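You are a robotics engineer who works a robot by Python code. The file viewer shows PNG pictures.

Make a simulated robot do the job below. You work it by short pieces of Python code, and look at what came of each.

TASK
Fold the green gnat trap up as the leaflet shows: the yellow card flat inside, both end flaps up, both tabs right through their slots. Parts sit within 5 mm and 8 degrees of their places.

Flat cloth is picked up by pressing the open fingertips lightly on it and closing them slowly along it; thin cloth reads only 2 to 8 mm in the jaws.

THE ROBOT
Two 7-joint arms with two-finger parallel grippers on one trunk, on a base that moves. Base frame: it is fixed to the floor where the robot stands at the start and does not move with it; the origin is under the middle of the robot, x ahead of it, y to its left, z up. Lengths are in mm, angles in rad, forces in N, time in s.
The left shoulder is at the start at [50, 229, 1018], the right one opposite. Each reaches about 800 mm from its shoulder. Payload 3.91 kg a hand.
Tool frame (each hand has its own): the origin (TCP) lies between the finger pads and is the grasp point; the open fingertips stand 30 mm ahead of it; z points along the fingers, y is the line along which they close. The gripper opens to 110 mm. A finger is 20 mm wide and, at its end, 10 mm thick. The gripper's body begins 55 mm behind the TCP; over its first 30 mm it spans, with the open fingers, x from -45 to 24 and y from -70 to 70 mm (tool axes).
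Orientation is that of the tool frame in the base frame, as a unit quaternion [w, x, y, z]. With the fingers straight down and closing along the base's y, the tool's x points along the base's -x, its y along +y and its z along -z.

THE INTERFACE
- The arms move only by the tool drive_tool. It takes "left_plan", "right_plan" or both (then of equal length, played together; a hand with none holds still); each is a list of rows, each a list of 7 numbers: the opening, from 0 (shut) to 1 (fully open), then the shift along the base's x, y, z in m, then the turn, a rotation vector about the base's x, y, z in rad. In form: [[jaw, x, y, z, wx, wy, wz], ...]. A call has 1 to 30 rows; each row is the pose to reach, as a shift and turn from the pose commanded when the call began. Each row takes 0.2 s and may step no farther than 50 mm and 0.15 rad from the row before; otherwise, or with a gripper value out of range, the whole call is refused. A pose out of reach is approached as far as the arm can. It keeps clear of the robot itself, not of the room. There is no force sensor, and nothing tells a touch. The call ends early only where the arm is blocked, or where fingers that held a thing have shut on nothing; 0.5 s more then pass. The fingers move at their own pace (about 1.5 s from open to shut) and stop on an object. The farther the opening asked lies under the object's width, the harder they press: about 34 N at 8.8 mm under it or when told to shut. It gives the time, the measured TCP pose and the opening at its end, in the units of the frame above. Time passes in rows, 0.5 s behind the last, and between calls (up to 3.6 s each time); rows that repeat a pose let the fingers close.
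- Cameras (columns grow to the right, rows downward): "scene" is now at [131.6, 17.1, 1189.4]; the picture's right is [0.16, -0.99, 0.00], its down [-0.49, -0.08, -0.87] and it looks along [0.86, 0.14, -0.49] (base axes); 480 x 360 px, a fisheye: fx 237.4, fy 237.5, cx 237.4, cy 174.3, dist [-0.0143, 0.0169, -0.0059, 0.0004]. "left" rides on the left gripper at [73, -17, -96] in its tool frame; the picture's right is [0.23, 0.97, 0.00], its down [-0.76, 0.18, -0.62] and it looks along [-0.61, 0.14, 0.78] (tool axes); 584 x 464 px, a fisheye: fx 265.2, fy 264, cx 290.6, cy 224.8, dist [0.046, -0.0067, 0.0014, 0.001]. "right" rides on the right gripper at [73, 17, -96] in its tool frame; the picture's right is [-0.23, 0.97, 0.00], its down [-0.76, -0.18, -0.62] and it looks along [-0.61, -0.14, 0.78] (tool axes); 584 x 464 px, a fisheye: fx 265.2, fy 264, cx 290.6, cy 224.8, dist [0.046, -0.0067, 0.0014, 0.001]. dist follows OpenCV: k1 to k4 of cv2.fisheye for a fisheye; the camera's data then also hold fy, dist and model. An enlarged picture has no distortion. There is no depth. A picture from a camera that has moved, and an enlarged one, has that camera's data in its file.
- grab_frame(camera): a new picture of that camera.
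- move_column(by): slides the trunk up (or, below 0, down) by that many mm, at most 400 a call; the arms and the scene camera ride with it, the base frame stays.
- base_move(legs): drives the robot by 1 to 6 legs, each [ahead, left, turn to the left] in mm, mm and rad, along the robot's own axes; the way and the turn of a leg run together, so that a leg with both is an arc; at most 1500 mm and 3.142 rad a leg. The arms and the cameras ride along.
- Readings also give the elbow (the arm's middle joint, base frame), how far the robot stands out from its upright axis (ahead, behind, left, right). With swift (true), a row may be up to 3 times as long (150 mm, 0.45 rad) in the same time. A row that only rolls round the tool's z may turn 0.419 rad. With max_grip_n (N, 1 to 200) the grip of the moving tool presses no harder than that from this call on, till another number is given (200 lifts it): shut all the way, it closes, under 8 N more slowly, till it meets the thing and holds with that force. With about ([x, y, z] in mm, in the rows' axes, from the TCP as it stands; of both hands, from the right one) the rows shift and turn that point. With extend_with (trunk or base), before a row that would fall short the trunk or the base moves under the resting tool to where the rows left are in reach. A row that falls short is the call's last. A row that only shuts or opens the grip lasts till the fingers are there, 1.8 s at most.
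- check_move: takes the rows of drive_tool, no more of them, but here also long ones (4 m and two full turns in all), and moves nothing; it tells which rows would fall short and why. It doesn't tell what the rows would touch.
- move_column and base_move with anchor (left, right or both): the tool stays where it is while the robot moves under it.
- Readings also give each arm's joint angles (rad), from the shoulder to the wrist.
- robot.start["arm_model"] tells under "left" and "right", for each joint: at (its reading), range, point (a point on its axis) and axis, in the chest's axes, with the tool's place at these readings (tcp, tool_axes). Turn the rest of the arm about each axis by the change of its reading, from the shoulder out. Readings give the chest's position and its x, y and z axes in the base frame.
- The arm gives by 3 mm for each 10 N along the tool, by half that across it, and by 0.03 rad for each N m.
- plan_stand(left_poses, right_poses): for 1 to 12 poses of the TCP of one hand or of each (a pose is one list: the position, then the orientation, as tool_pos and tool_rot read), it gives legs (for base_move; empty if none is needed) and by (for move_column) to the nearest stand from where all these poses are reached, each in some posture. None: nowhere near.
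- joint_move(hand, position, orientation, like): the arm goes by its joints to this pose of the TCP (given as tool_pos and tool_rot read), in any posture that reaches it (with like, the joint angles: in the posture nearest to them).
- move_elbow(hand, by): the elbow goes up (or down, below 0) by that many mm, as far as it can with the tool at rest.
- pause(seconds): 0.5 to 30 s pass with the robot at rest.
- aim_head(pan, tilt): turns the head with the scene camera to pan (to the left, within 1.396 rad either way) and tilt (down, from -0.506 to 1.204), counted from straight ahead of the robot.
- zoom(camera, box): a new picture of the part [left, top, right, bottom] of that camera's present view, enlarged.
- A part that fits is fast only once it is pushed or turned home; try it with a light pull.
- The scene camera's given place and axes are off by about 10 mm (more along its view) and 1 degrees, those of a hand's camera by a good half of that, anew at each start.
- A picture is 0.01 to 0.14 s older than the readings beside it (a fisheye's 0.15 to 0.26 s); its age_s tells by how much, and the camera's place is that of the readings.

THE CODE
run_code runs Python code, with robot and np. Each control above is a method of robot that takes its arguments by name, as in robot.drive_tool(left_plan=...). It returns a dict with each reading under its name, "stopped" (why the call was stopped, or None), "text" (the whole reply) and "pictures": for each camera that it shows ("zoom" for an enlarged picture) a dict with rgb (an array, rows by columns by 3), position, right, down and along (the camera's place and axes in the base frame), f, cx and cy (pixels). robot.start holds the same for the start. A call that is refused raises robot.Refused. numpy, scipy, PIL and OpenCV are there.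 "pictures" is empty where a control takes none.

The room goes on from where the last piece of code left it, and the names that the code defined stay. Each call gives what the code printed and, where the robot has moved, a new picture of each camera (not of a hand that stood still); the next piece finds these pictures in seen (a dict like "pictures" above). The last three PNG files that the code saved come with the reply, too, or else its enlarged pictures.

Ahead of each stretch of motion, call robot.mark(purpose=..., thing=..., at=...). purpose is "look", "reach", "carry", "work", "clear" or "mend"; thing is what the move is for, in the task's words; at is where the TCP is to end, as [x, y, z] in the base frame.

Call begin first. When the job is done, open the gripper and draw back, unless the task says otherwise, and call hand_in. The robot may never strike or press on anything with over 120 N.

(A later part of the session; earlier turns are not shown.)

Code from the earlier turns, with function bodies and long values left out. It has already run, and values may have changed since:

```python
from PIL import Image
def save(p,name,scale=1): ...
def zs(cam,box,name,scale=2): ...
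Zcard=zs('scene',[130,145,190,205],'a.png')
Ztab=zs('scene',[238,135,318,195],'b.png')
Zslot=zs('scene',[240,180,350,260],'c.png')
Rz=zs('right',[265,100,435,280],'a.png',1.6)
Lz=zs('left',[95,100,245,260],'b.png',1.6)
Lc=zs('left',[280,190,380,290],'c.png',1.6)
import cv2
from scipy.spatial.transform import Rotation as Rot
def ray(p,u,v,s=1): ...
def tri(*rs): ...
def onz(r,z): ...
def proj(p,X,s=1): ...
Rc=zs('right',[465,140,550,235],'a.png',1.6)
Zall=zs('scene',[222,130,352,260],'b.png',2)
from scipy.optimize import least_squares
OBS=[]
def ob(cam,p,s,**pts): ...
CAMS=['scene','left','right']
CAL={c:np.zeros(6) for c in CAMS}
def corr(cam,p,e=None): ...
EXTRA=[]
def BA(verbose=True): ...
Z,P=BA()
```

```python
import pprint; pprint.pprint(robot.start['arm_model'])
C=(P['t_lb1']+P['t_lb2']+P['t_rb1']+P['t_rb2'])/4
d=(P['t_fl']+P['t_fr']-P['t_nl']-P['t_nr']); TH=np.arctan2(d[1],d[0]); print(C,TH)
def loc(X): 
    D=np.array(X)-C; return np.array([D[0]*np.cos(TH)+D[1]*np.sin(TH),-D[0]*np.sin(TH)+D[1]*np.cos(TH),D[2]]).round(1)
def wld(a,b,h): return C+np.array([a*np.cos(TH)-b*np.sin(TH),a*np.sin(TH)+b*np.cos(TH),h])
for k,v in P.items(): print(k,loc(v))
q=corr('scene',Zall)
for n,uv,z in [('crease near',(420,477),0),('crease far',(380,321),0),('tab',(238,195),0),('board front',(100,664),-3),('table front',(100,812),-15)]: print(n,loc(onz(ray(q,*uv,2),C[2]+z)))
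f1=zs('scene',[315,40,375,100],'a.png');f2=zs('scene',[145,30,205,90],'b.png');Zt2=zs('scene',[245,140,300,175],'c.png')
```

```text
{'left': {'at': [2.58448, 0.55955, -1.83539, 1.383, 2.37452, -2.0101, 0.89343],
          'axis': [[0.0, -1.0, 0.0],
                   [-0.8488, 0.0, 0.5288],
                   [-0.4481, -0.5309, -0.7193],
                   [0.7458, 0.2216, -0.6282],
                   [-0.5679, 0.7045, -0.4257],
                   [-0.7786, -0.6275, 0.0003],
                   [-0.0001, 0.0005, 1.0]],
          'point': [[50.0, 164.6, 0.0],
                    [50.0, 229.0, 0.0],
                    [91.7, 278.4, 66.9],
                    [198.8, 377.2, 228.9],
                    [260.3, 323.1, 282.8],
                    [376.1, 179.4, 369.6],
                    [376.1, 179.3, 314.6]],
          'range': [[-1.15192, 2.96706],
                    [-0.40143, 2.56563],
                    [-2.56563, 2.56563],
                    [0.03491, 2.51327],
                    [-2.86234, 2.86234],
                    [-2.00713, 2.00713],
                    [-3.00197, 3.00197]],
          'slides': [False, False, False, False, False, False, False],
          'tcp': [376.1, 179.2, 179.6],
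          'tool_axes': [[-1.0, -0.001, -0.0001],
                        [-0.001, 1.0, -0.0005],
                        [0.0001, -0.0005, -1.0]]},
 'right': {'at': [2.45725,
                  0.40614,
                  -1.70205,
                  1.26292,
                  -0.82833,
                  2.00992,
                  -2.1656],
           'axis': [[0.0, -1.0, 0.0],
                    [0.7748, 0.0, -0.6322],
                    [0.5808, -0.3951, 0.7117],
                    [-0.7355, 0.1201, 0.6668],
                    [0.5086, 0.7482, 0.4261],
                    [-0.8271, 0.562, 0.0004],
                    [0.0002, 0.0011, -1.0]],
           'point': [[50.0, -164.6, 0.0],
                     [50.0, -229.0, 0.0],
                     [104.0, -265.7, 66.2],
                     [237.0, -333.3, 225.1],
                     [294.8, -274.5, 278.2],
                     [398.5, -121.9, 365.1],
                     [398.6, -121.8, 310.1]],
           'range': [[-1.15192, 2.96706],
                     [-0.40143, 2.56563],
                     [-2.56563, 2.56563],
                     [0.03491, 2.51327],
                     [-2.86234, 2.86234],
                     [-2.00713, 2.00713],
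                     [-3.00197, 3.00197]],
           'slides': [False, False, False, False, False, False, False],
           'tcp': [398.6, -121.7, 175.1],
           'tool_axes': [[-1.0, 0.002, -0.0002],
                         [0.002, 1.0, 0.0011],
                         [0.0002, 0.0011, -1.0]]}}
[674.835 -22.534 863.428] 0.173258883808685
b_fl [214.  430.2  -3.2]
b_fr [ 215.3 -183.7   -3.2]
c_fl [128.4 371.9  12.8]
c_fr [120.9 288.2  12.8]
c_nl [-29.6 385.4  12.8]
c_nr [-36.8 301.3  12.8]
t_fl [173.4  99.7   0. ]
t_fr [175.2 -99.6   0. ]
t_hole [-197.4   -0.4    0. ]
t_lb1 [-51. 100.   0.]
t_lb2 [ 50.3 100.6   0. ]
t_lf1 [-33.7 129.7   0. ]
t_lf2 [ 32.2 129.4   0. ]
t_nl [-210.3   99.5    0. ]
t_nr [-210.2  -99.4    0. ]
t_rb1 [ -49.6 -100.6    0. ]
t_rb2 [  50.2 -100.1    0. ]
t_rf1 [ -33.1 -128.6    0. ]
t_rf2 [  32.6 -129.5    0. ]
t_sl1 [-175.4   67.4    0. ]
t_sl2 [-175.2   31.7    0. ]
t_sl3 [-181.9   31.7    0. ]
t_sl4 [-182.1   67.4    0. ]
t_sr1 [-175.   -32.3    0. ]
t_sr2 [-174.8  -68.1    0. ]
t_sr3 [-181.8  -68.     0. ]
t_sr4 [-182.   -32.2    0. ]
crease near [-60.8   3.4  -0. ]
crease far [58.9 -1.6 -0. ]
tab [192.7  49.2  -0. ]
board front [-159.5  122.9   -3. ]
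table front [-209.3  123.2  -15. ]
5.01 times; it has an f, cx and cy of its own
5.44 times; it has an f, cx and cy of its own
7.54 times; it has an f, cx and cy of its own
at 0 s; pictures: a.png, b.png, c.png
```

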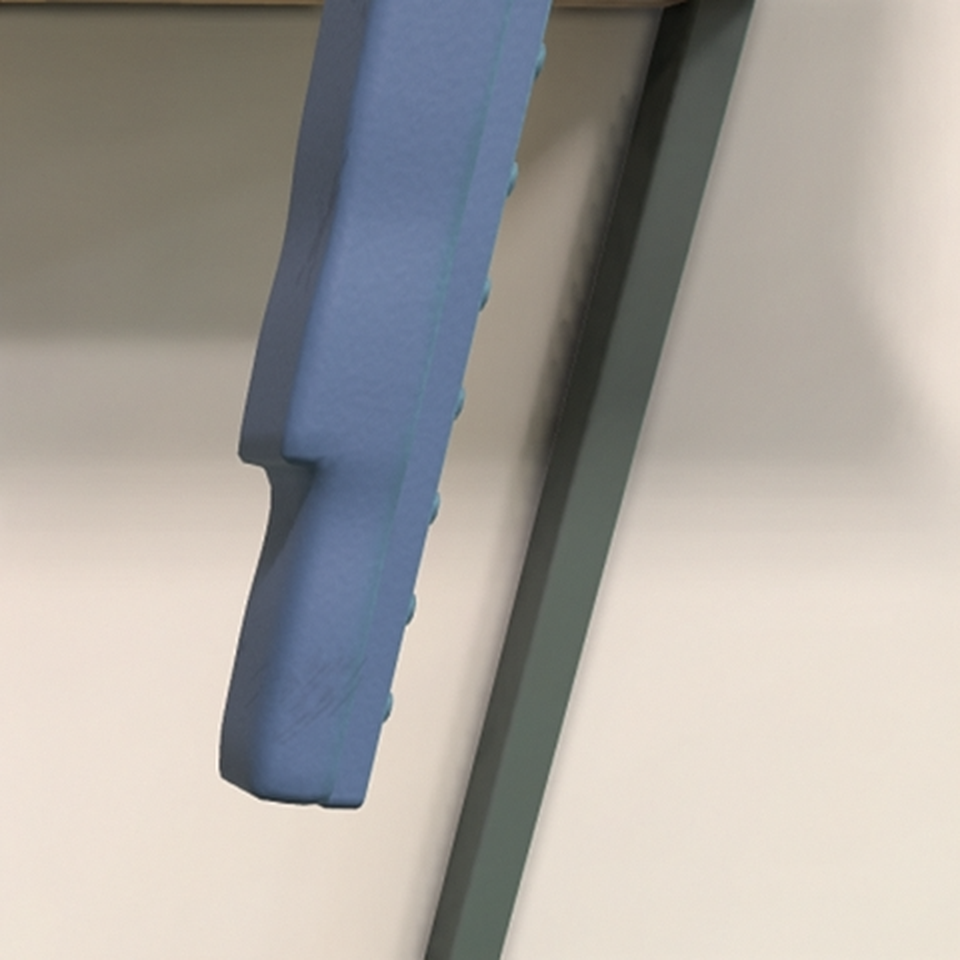

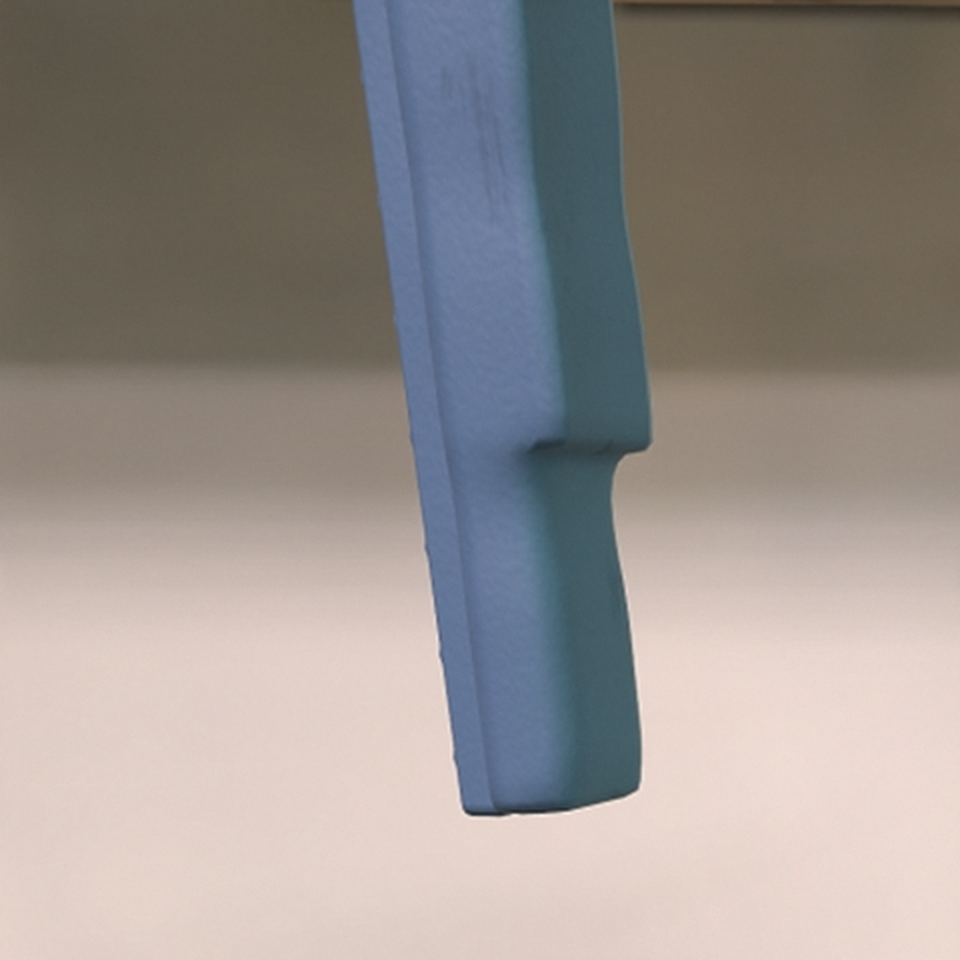

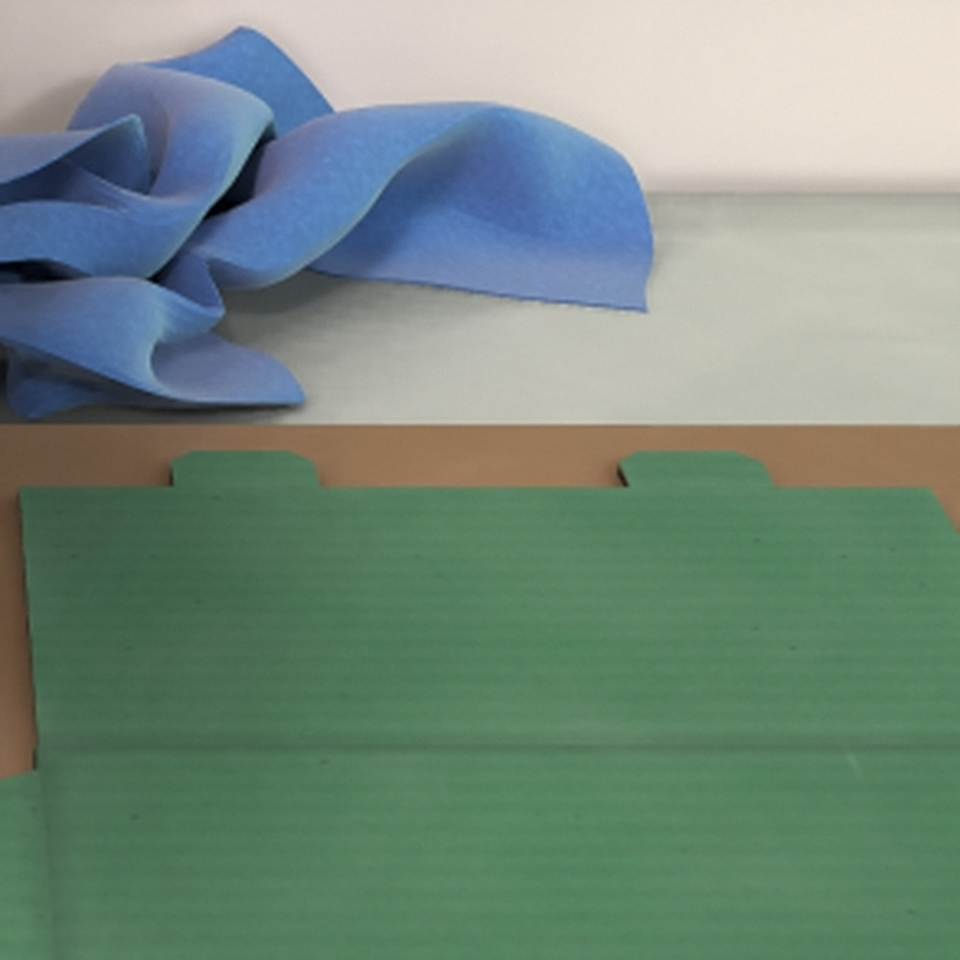

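```python
S0=robot.start['pictures']
Rb=zs('right',[190,0,350,160],'a.png',1.4);Lb=zs('left',[220,0,380,160],'b.png',1.4)
def Rz_(t): return Rot.from_rotvec([0,0,t])
DOWN=Rot.from_matrix(np.diag([-1.,1,-1]))
def quat(R): x,y,z,w=R.as_quat(); return [w,x,y,z]
def rq(q): return Rot.from_quat([q[1],q[2],q[3],q[0]])
def pose(p,R): return [float(v) for v in list(p)+quat(R)]
r=robot.plan_stand(left_poses=[pose(wld(30,337,35),Rz_(TH)*DOWN),pose(wld(0,20,30),Rz_(TH-1.57)*DOWN),pose(wld(0,140,30),Rz_(TH-1.57)*DOWN)],right_poses=[pose(wld(0,-20,30),Rz_(TH+1.57)*DOWN),pose(wld(0,-140,30),Rz_(TH+1.57)*DOWN)])
print(r['text'])
```

```text
2.44 times; it has an f, cx and cy of its own
2.48 times; it has an f, cx and cy of its own
legs: [[150.0, 75.0, 0.0]]
by: 100.0
at 0 s; pictures: scene, a.png, b.png
```

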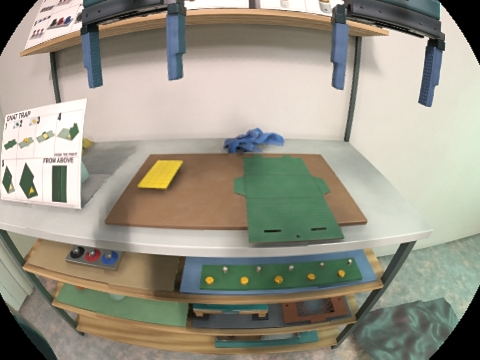

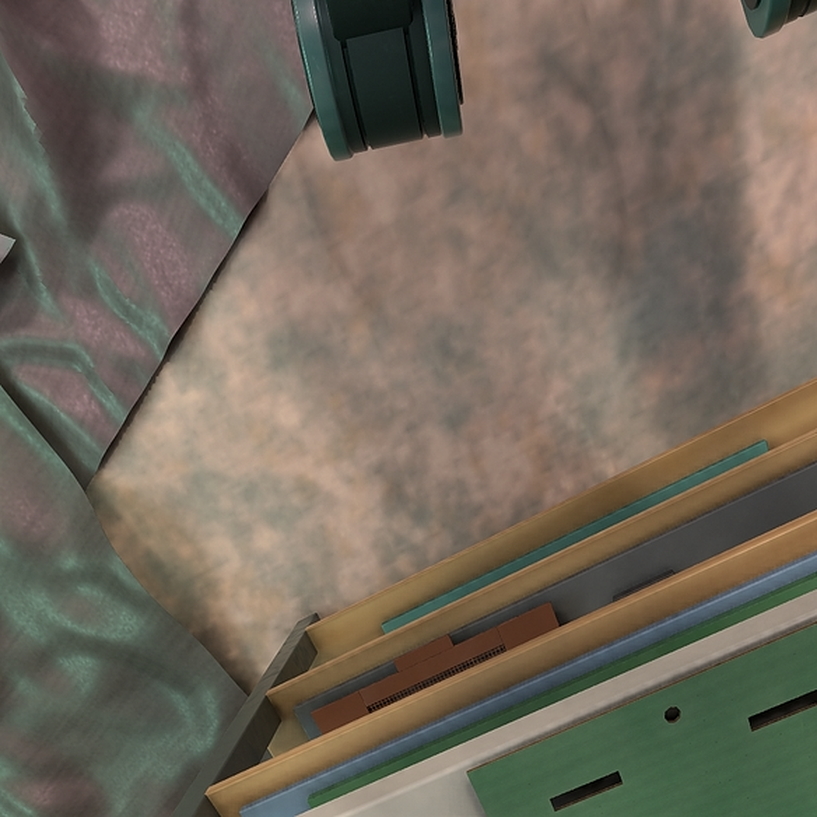

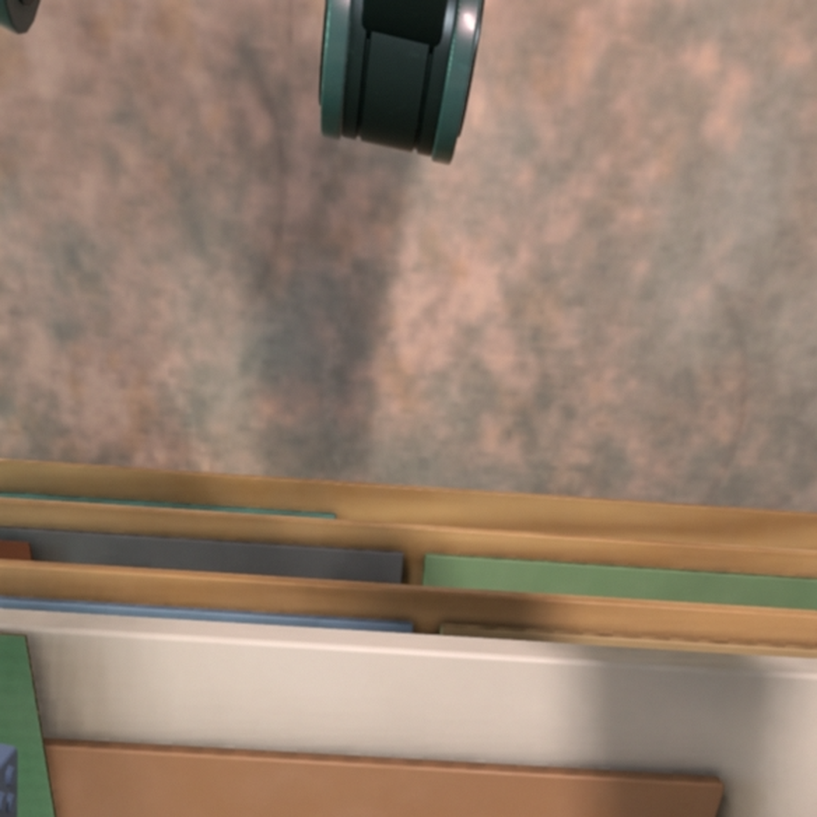

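```python
q=corr('right',Rb)
for uv in [(600,0),(310,115),(90,485),(245,690),(318,615)]: X=onz(ray(q,*uv,1.4),0); print(uv,X,loc(X))
q=corr('scene',S0['scene'])
for uv in [(240,359),(335,352),(85,338),(352,335)]: X=onz(ray(q,*uv),0); print(uv,X,loc(X))
for uv in [(347,141),(432,233),(80,209),(20,203)]: X=onz(ray(q,*uv),848); print(uv,X,loc(X))
for uv in [(237,12),(237,22)]:
  for z in (1300,1350,1400): X=onz(ray(q,*uv),z); print('shelf',uv,X,loc(X))
print(loc([0,0,0]))
AM=robot.start['arm_model']
def fk(h,qj):
    m=AM[h];R=np.eye(3);t=np.zeros(3);pts=[]
    for a,p,d in zip(m['axis'],m['point'],np.array(qj)-m['at']):
        p=np.array(p);Ri=Rot.from_rotvec(np.array(a)*d).as_matrix();pts.append(R@p+t);t=R@(p-Ri@p)+t;R=R@Ri
    return R@m['tcp']+t,R@np.array(m['tool_axes']).T,np.array(pts)
print(fk('left',[0,0,0,0.035,0,0,0]))
zs('scene',[300,0,420,160],'a.png',1.5)
```

```text
(600, 0) [109.4  50.    0. ] [-544.5  168.9 -863.4]
(310, 115) [ 119.3 -245.5    0. ] [-585.7 -123.9 -863.4]
(90, 485) [ 356.5 -619.5    0. ] [-416.5 -533.1 -863.4]
(245, 690) [ 625.8 -535.     0. ] [-136.6 -496.3 -863.4]
(318, 615) [ 558.4 -402.8    0. ] [-180.2 -354.5 -863.4]
(240, 359) [476.5  47.4   0. ] [-183.3  103.1 -863.4]
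(335, 352) [ 540.9 -421.     0. ] [-200.6 -369.4 -863.4]
(85, 338) [326.3 861.9   0. ] [-190.8  931.3 -863.4]
(352, 335) [ 637.5 -524.9    0. ] [-123.4 -488.4 -863.4]
(347, 141) [1137.5 -330.2  848. ] [ 402.7 -382.8  -15.4]
(432, 233) [ 522.6 -428.4  848. ] [-219.9 -373.5  -15.4]
(80, 209) [476.3 494.7 848. ] [-106.4  543.7  -15.4]
(20, 203) [428.8 769.1 848. ] [-105.9  822.2  -15.4]
shelf (237, 12) [ 714.   109.4 1300. ] [ 61.3 123.2 436.6]
shelf (237, 12) [ 982.4  154.4 1350. ] [333.5 121.3 486.6]
shelf (237, 12) [1250.7  199.3 1400. ] [605.5 119.2 536.6]
shelf (237, 22) [ 895.8  139.6 1300. ] [245.6 121.6 436.6]
shelf (237, 22) [1247.3  198.4 1350. ] [602.  118.9 486.6]
shelf (237, 22) [1598.8  257.2 1400. ] [958.4 116.3 536.6]
[-660.8  138.5 -863.4]
(array([  67.161,  228.945, -800.326]), array([[-0.999, -0.   ,  0.035],
       [-0.   ,  1.   ,  0.   ],
       [-0.035,  0.   , -0.999]]), array([[  50.   ,  164.6  ,    0.   ],
       [  50.   ,  229.   ,    0.   ],
       [  49.978,  229.019,  -93.031],
       [  70.005,  229.03 , -309.999],
       [  53.338,  229.016, -406.624],
       [  60.464,  228.998, -610.444],
       [  62.444,  228.957, -665.409]]))
1.70 times; it has an f, cx and cy of its own
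at 0 s; pictures: a.png
```

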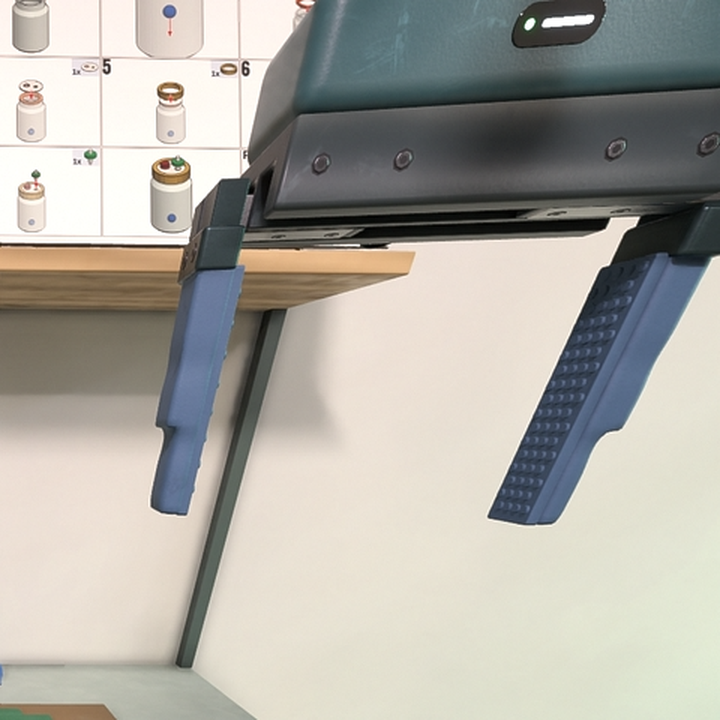

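```python
Rf=zs('right',[60,0,260,150],'a.png',1.4)
q=corr('right',Rf)
from PIL import ImageDraw
im=Image.open('a.png');dr=ImageDraw.Draw(im)
for x in range(-300,501,100):
    for y in range(-700,1,100):
        u,v=proj(q,[x,y,0],1.4);dr.ellipse([u-2,v-2,u+2,v+2],fill='yellow');dr.text((u+3,v),f'{x//100},{y//100}',fill='yellow')
im.save('a.png')
```

```text
1.09 times; it has an f, cx and cy of its own
at 0 s; pictures: a.png
```

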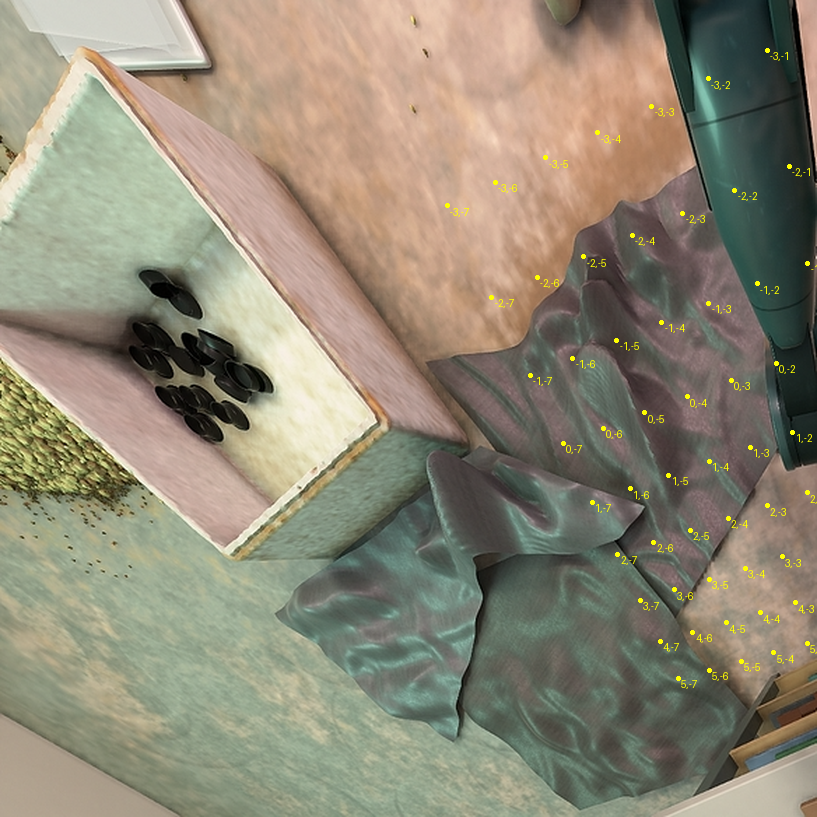

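```python
Zsh=zs('scene',[315,225,440,355],'a.png',2)
```

```text
1.05 times; it has an f, cx and cy of its own
at 0 s; pictures: a.png
```

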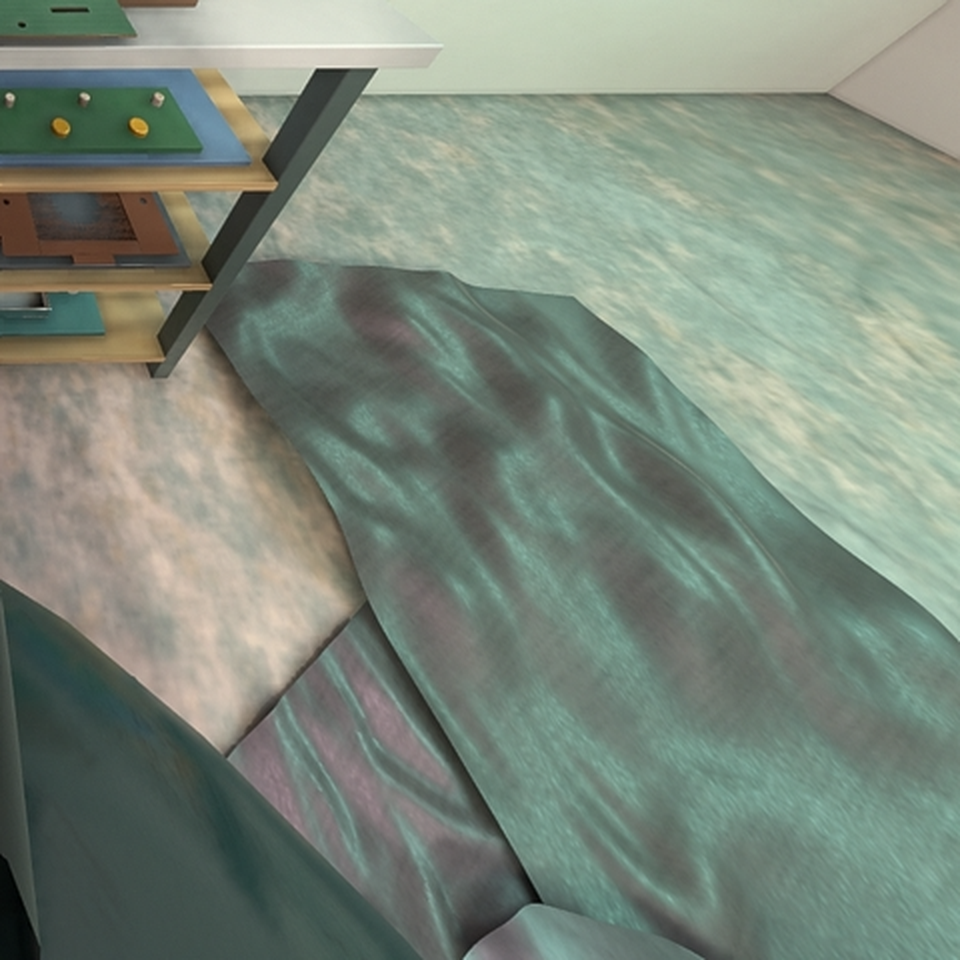

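```python
qs=corr('scene',Zsh);qr=corr('right',Rb)
for a,b in [((277,183),(206,794)),((212,286),(268,693)),((164,358),(305,630)),((150,376),(318,614))]:
    X,e=tri(ray(qs,*a,2),ray(qr,*b,1.4));print(X,loc(X),e)
print(loc(onz(ray(qs,158,377,2),0)))
def Rl(yaw=0,lean_a=0,lean_b=0):
    # yaw about vertical from 'camera toward the robot'; lean_a>0: wrist toward +a; lean_b>0: wrist toward +b (deg)
    return Rz_(TH)*Rot.from_euler('y',lean_a,degrees=True)*Rot.from_euler('x',-lean_b,degrees=True)*Rz_(np.radians(yaw))*DOWN
def ik(h,p,R,stand,q0=None):
    a0,b0,zc=stand; o=wld(a0,b0,0);o[2]=zc; Rb_=Rz_(TH).inv()
    pt=Rb_.apply(p-o);Rt=Rb_*R; rg=np.array(AM[h]['range']); q0=np.clip(AM[h]['at'] if q0 is None else q0,rg[:,0]+.02,rg[:,1]-.02)
    def f(q):
        t,M,pts=fk(h,q); return np.r_[t-pt,300*(Rot.from_matrix(M)*Rt.inv()).as_rotvec(),.3*(q-q0)]
    s=least_squares(f,q0,bounds=(rg[:,0],rg[:,1])); return s.x,np.linalg.norm(s.fun[:6]).round(1),loc(o+Rz_(TH).apply(fk(h,s.x)[2][3]))
st=(-510,80,1100)
for h,p,R in [('left',wld(30,337,40),Rl(-5)),('left',wld(0,20,30),Rl(-90)),('left',wld(0,145,30),Rl(-90)),('left',wld(-60,0,30),Rl(0,-25)),('right',wld(0,-20,30),Rl(90)),('right',wld(0,-145,30),Rl(90)),('right',wld(180,-50,30),Rl(0,-15))]:
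    print(h,loc(p),ik(h,p,R,st))
```

```text
[ 557.1 -400.9  588.3] [-181.2 -352.4 -275.1] [0.3, 0.3]
[ 553.6 -398.9  342.9] [-184.3 -349.8 -520.5] [0.4, 0.4]
[ 556.2 -402.9   86.5] [-182.4 -354.2 -776.9] [1.8, 1.8]
[ 556.2 -399.     9.6] [-181.8 -350.4 -853.8] [1.3, 1.3]
[-179.5 -366.9 -863.4]
left [ 30. 337.  40.] (array([ 1.909,  0.669, -2.14 ,  1.408,  1.902, -1.278,  0.526]), np.float64(0.0), array([-217.2,  488.1,  310.4]))
left [ 0. 20. 30.] (array([ 1.756, -0.071, -1.946,  1.082,  1.926, -1.326, -0.497]), np.float64(0.0), array([-156. ,  268.3,  286.1]))
left [ -0. 145.  30.] (array([ 1.802,  0.303, -1.969,  1.42 ,  1.849, -1.289, -0.538]), np.float64(0.0), array([-164.9,  383.9,  298.1]))
left [-60.   0.  30.] (array([ 1.907, -0.065, -2.016,  1.638,  1.431, -1.143,  1.756]), np.float64(0.0), array([-166.3,  270.8,  330.2]))
right [ -0. -20.  30.] (array([ 2.114,  0.255, -2.401,  1.922, -1.571,  0.784, -3.002]), np.float64(117.6), array([-192.7, -214. ,  380.9]))
right [   0. -145.   30.] (array([ 2.173,  0.472, -2.566,  2.049, -1.777,  0.761, -3.002]), np.float64(139.9), array([-218.9, -280.3,  382.1]))
right [180. -50.  30.] (array([ 1.646,  0.066, -2.027,  0.525, -1.251,  1.178, -2.703]), np.float64(0.0), array([-149.7, -151.5,  251.2]))
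at 0 s; pictures: none, as the robot has not moved
```

```python
Rf=zs('right',[310,0,530,150],'a.png',1.4)
q=corr('right',Rf)
im=Image.open('a.png');dr=ImageDraw.Draw(im)
for x in range(-300,501,100):
    for y in range(-200,601,100):
        u,v=proj(q,[x,y,0],1.4);dr.ellipse([u-2,v-2,u+2,v+2],fill='yellow');dr.text((u+3,v),f'{x//100},{y//100}',fill='yellow')
im.save('a.png')
Hl=zs('scene',[60,0,210,100],'b.png',1.6)
```

```text
1.06 times; it has an f, cx and cy of its own
1.80 times; it has an f, cx and cy of its own
at 0 s; pictures: a.png, b.png
```

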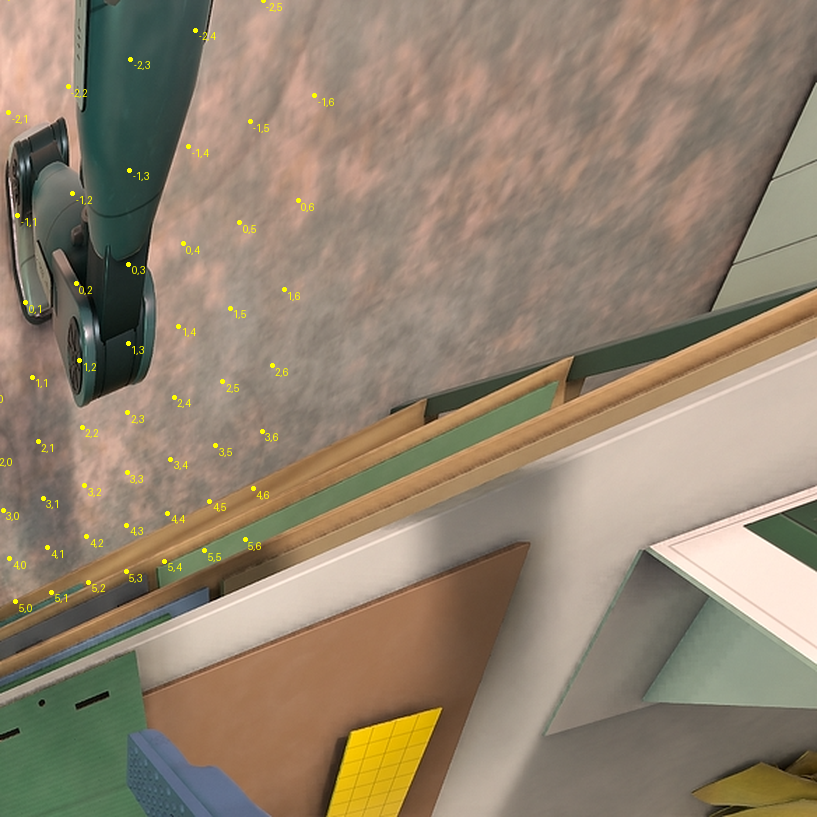

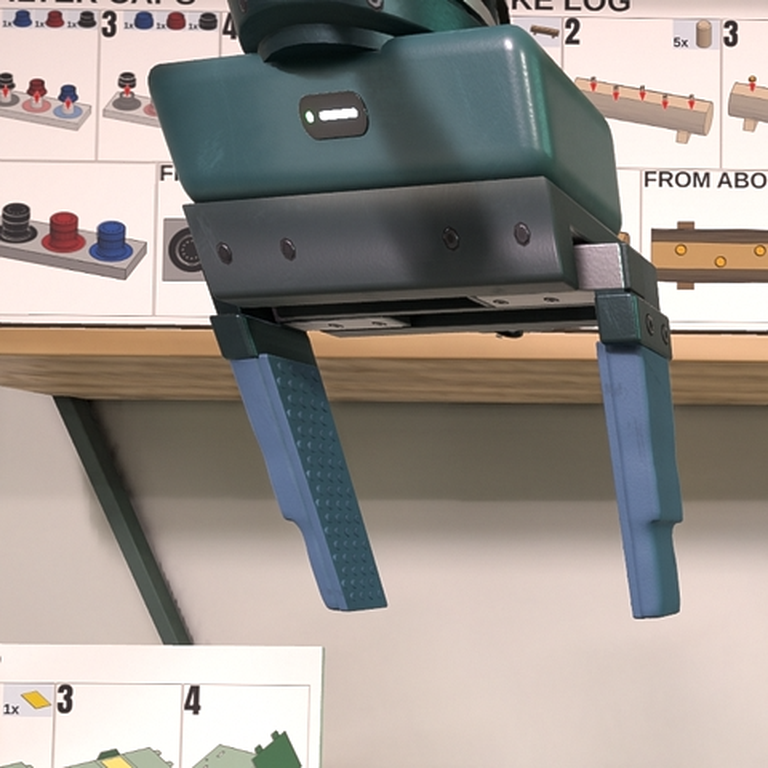

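```python
st=(-505,-50,1098)
for h,p,R in [('left',wld(30,337,40),Rl(-5)),('left',wld(0,30,30),Rl(-90)),('left',wld(0,145,30),Rl(-90)),('right',wld(-60,-20,30),Rl(0,-20)),('right',wld(0,-145,30),Rl(0)),('left',wld(180,50,30),Rl(-180,-15))]:
    print(h,loc(p),ik(h,p,R,st))
T=wld(-505,-50,0)[:2]-np.array(robot.start['robot x, y, heading'][:2]); th=TH-0.001
v=Rz_(-th/2).apply([*T,0])[:2]/(np.sin(th/2)/(th/2)); print(v)
robot.mark(purpose='reach',thing='yellow card',at=[float(x) for x in wld(30,337,42)])
r=robot.base_move(legs=[[float(v[0]),float(v[1]),float(th)]]); print(r['text'])
if not r['stopped']:
    r=robot.move_column(by=80); r=robot.aim_head(pan=0.2,tilt=0.8); print(r['text'])
```

```text
left [ 30. 337.  40.] (array([ 1.932,  0.879, -2.189,  1.298,  1.889, -1.321,  0.22 ]), np.float64(0.0), array([-254.2,  407.4,  298.1]))
left [ 0. 30. 30.] (array([ 1.815,  0.353, -1.973,  1.472,  1.84 , -1.288, -0.537]), np.float64(0.0), array([-164.6,  268.9,  298.7]))
left [ -0. 145.  30.] (array([ 1.86 ,  0.643, -2.036,  1.586,  1.806, -1.286, -0.716]), np.float64(0.0), array([-204.4,  350.5,  299.8]))
right [-60. -20.  30.] (array([ 1.853,  0.127, -1.947,  1.756, -1.715,  1.207, -1.473]), np.float64(0.0), array([-155.3, -300. ,  313.8]))
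right [   0. -145.   30.] (array([ 1.835,  0.387, -2.002,  1.495, -1.29 ,  1.271, -2.129]), np.float64(0.0), array([-169.1, -379.3,  303.2]))
left [180.  50.  30.] (array([ 1.542, -0.104, -2.566,  0.035,  2.682, -1.258,  3.002]), np.float64(87.5), array([-148.4,  135.9,  208.8]))
[ 173.271 -174.593]
clock: 2.4
left_tool_pos: [528.9, 83.1, 1198.6]
left_tool_rot: [0.0, -0.086, 0.996, 0.0]
left_gripper_width: 110.1
left_joint angles: [2.585, 0.56, -1.836, 1.382, 2.374, -2.011, 0.894]
left_elbow: [320.0, 252.1, 1248.4]
right_tool_pos: [601.4, -209.3, 1193.2]
right_tool_rot: [0.0, -0.084, 0.996, 0.001]
right_gripper_width: 110.1
right_joint angles: [2.457, 0.407, -1.702, 1.264, -0.829, 2.011, -2.166]
right_elbow: [476.4, -444.8, 1239.1]
trunk travel left (down, up): [-238.0, 265.0]
robot x, y, heading: [184.6, -154.2, 0.169]
stands out: [446.0, 295.0, 447.0, 400.0]
chest position: [187.7, -156.7, 1018.2]
chest axes: [[0.9855, 0.1697, -0.0002], [-0.1697, 0.9855, 0.0002], [0.0002, -0.0001, 1.0]]
head pan, tilt: [0.166, 0.515]
clock: 5.1
left_tool_pos: [527.9, 83.3, 1277.5]
left_tool_rot: [0.0, -0.086, 0.996, 0.0]
left_gripper_width: 110.1
left_joint angles: [2.585, 0.559, -1.836, 1.382, 2.375, -2.011, 0.892]
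left_elbow: [320.8, 246.3, 1328.9]
right_tool_pos: [602.4, -209.9, 1272.9]
right_tool_rot: [0.0, -0.084, 0.996, 0.001]
right_gripper_width: 110.1
right_joint angles: [2.456, 0.405, -1.7, 1.26, -0.829, 2.012, -2.166]
right_elbow: [480.4, -445.9, 1321.1]
trunk travel left (down, up): [-318.0, 185.0]
robot x, y, heading: [185.0, -154.5, 0.169]
stands out: [446.0, 295.0, 447.0, 400.0]
chest position: [188.5, -158.4, 1096.8]
chest axes: [[0.9855, 0.1698, 0.0], [-0.1698, 0.9855, 0.0], [0.0, 0.0, 1.0]]
head pan, tilt: [0.201, 0.798]
at 5 s; pictures: scene, right, left
```

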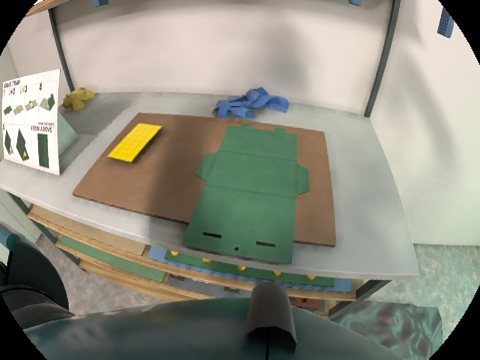

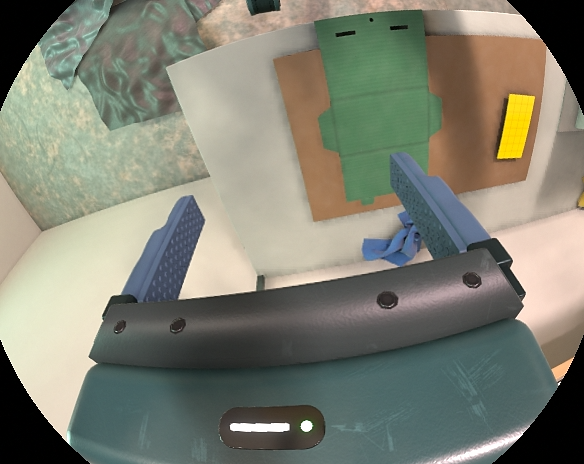

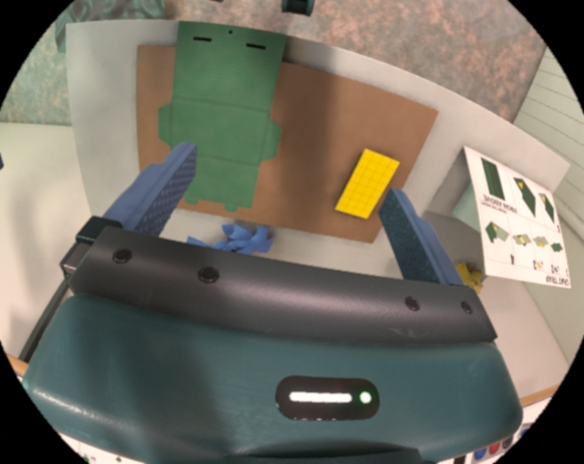

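```python
from scipy.ndimage import map_coordinates, gaussian_filter1d
def zat(cam,pts,name=None,s=1.6,m=8,full=None):
    full=full or robot.grab_frame(camera=cam)['pictures'][cam]
    uv=np.array([proj(corr(cam,full),X) for X in pts]); H,W=full['rgb'].shape[:2]
    box=[int(max(0,uv[:,0].min()-m)),int(max(0,uv[:,1].min()-m)),int(min(W,uv[:,0].max()+m)),int(min(H,uv[:,1].max()+m))]
    p=robot.zoom(camera=cam,box=box)['pictures']['zoom']
    if name: save(p,name,s)
    return p
def green(p): a=p['rgb'].astype(float); return a[...,1]-a[...,0]
def edge(F,A,B,inside,t0=.15,t1=.85,w=7):
    A=np.array(A);B=np.array(B);d=(B-A)/np.linalg.norm(B-A);n=np.array([-d[1],d[0]])
    if n@(inside-A)<0:n=-n
    pts=[];ss=np.arange(-w,w+.01,.25)
    for t in np.linspace(t0,t1,20):
        c=A+t*(B-A);xy=c+ss[:,None]*n
        g=gaussian_filter1d(map_coordinates(F,[xy[:,1],xy[:,0]],order=1,mode='nearest'),3,order=1);i=g.argmax()
        if g[i]>1.2 and 2<i<len(ss)-3: pts.append(xy[i])
    if len(pts)<14: return None
    vx,vy,x,y=cv2.fitLine(np.array(pts,np.float32),cv2.DIST_HUBER,.5,.01,.01)[:,0]
    l=np.array([-vy,vx,vy*x-vx*y],float)
    return l if np.median(np.abs(np.array(pts)@l[:2]+l[2]))<.5 else None
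RING=['t_nl','t_lb1','t_lf1','t_lf2','t_lb2','t_fl','t_fr','t_rb2','t_rf2','t_rf1','t_rb1','t_nr']
def auto(cam,p,name,s=1.6,w=7,use=('t_nl','t_lf1','t_lf2','t_fl','t_fr','t_rf2','t_rf1','t_nr')):
    q=corr(cam,p);F=green(p);U={k:proj(q,P[k]) for k in RING};c=proj(q,C);out={}
    for i,k in enumerate(RING):
        if k not in use: continue
        ls=[]
        for j in (RING[i-1],RING[(i+1)%12]):
            L=np.linalg.norm(P[j]-P[k]); ls.append(edge(F,U[k],proj(q,P[k]+(P[j]-P[k])*min(1,32/L)),c,w=w))
        if ls[0] is None or ls[1] is None: continue
        x=np.cross(*ls);out[k]=x[:2]/x[2]
    im=Image.fromarray(p['rgb']).resize((int(p['rgb'].shape[1]*s),)*2,Image.LANCZOS);dr=ImageDraw.Draw(im)
    for k,v in out.items():
        u=(v+.5)*s-.5;dr.ellipse([*(u-2),*(u+2)],outline='red');print(cam,k,(v-U[k]).round(1))
    im.save(name);return out
allp=[P[k] for k in RING]
S1=zat('scene',allp);R1=zat('right',allp);L1=zat('left',allp)
oS=auto('scene',S1,'a.png',2);oR=auto('right',R1,'b.png');oL=auto('left',L1,'c.png')
```

```text
scene t_nl [1.  0.8]
scene t_lf1 [ 1.4 -0.7]
scene t_lf2 [ 0.9 -0.6]
scene t_fl [ 1.4 -1.4]
scene t_fr [ 0.8 -1.1]
scene t_rf2 [ 1.3 -1.5]
scene t_rf1 [ 2.8 -1.5]
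scene t_nr [2.6 0.2]
right t_nl [ 1.9 -3.5]
right t_lf1 [1.2 0.6]
right t_lf2 [1.2 0.3]
right t_fr [0.9 1.3]
right t_rf2 [0.5 1.3]
right t_rf1 [-0.7  1.5]
right t_nr [-0.6 -1.7]
left t_nl [-1.4  1.6]
left t_lf1 [-1.   1.9]
left t_lf2 [-0.7  1.9]
left t_fl [-0.5  2.7]
left t_rf2 [-0.   2.5]
left t_rf1 [-1.   2.7]
left t_nr [-1.3  3.1]
at 5 s; pictures: a.png, b.png, c.png
```

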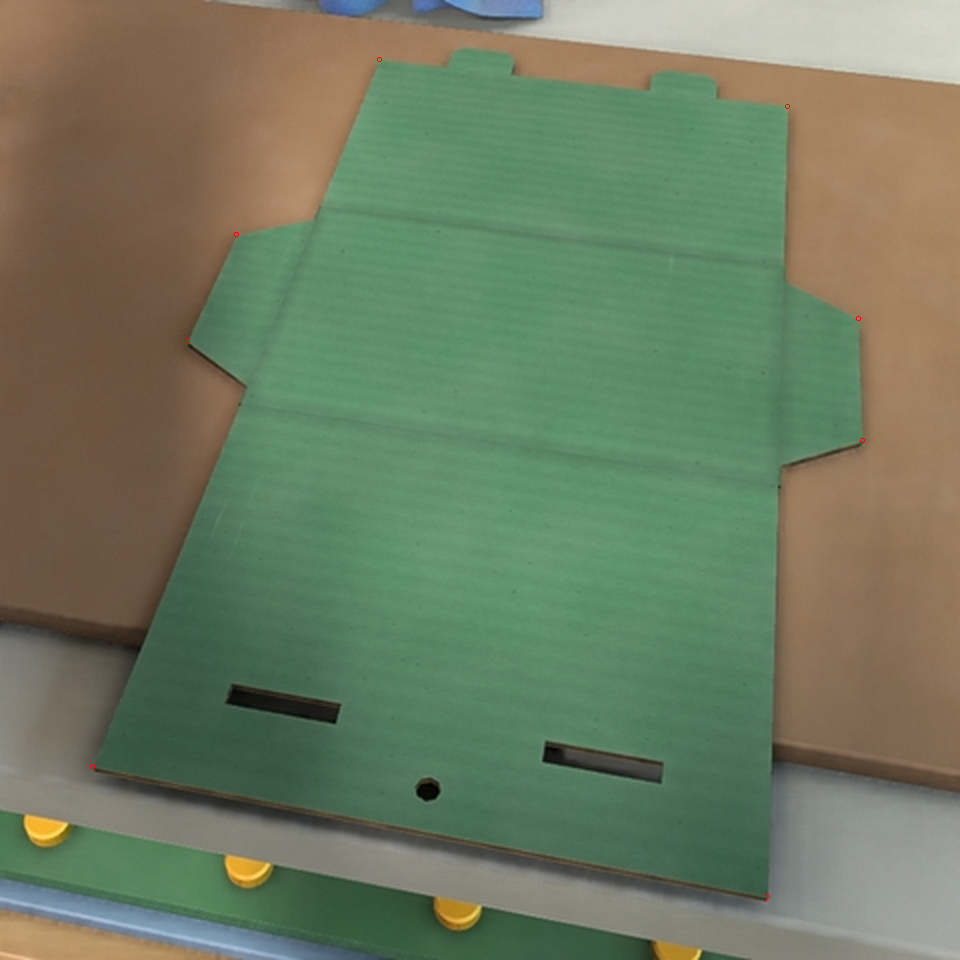

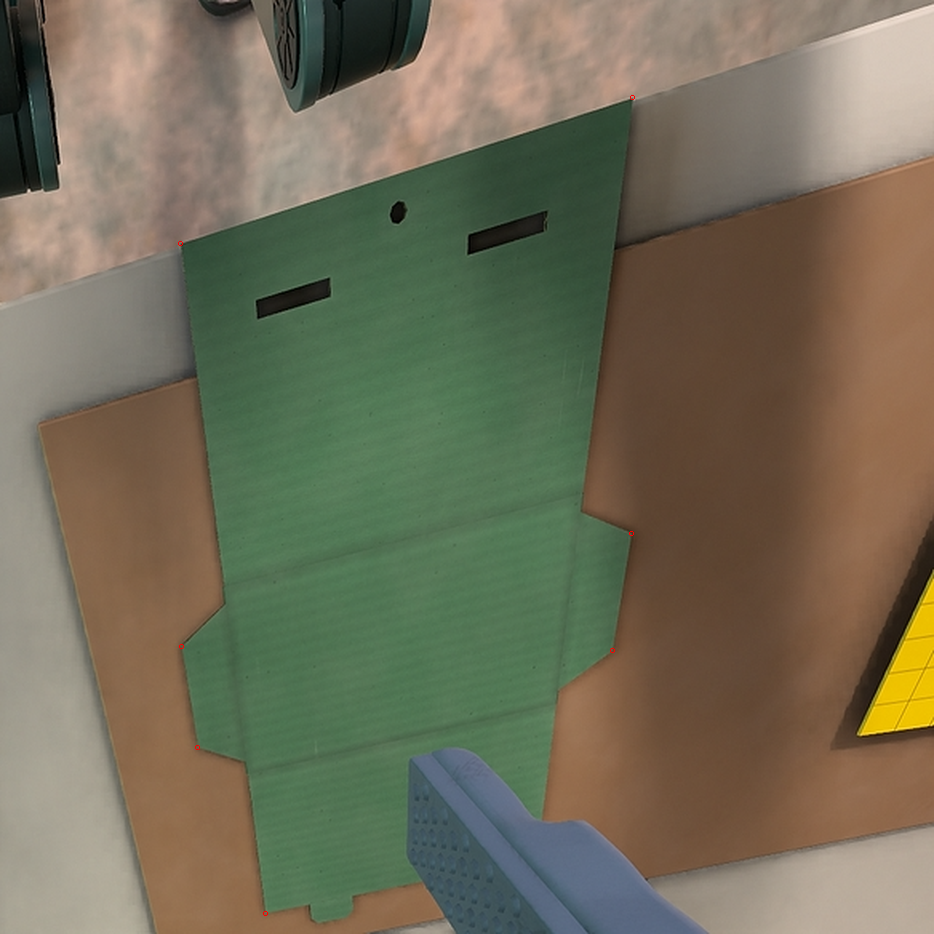

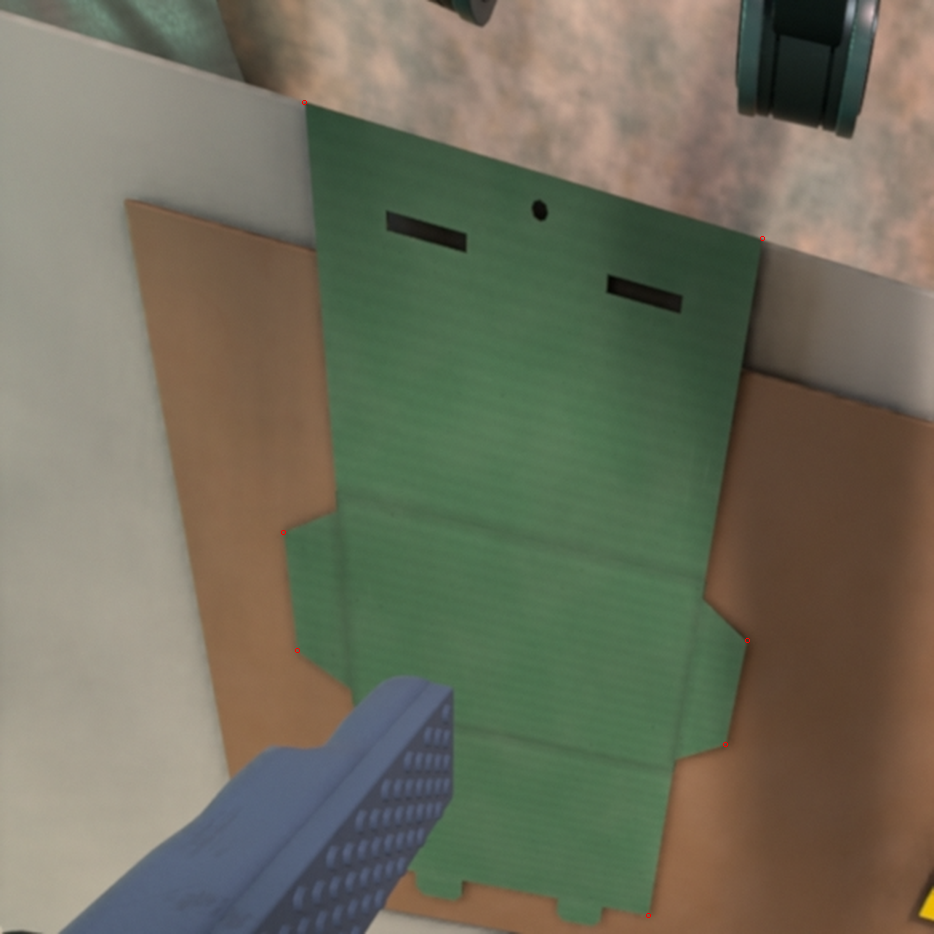

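```python
cp=[P[k] for k in P if k[0]=='c']
Sc1=zat('scene',cp,'a.png',2);Rc1=zat('right',cp,'b.png');Lc1=zat('left',cp,'c.png')
for cam,p,s in (('scene',Sc1,2),('right',Rc1,1.6),('left',Lc1,1.6)): print(cam,{k:proj(corr(cam,p),P[k],s).round() for k in P if k[0]=='c'})
```

```text
scene {'c_fl': array([575., 289.]), 'c_fr': array([854., 340.]), 'c_nl': array([162., 655.]), 'c_nr': array([487., 727.])}
right {'c_fl': array([393., 807.]), 'c_fr': array([102., 846.]), 'c_nl': array([751., 179.]), 'c_nr': array([382., 240.])}
left {'c_fl': array([431., 861.]), 'c_fr': array([102., 767.]), 'c_nl': array([818., 257.]), 'c_nr': array([438., 128.])}
at 5 s; pictures: a.png, b.png, c.png
```

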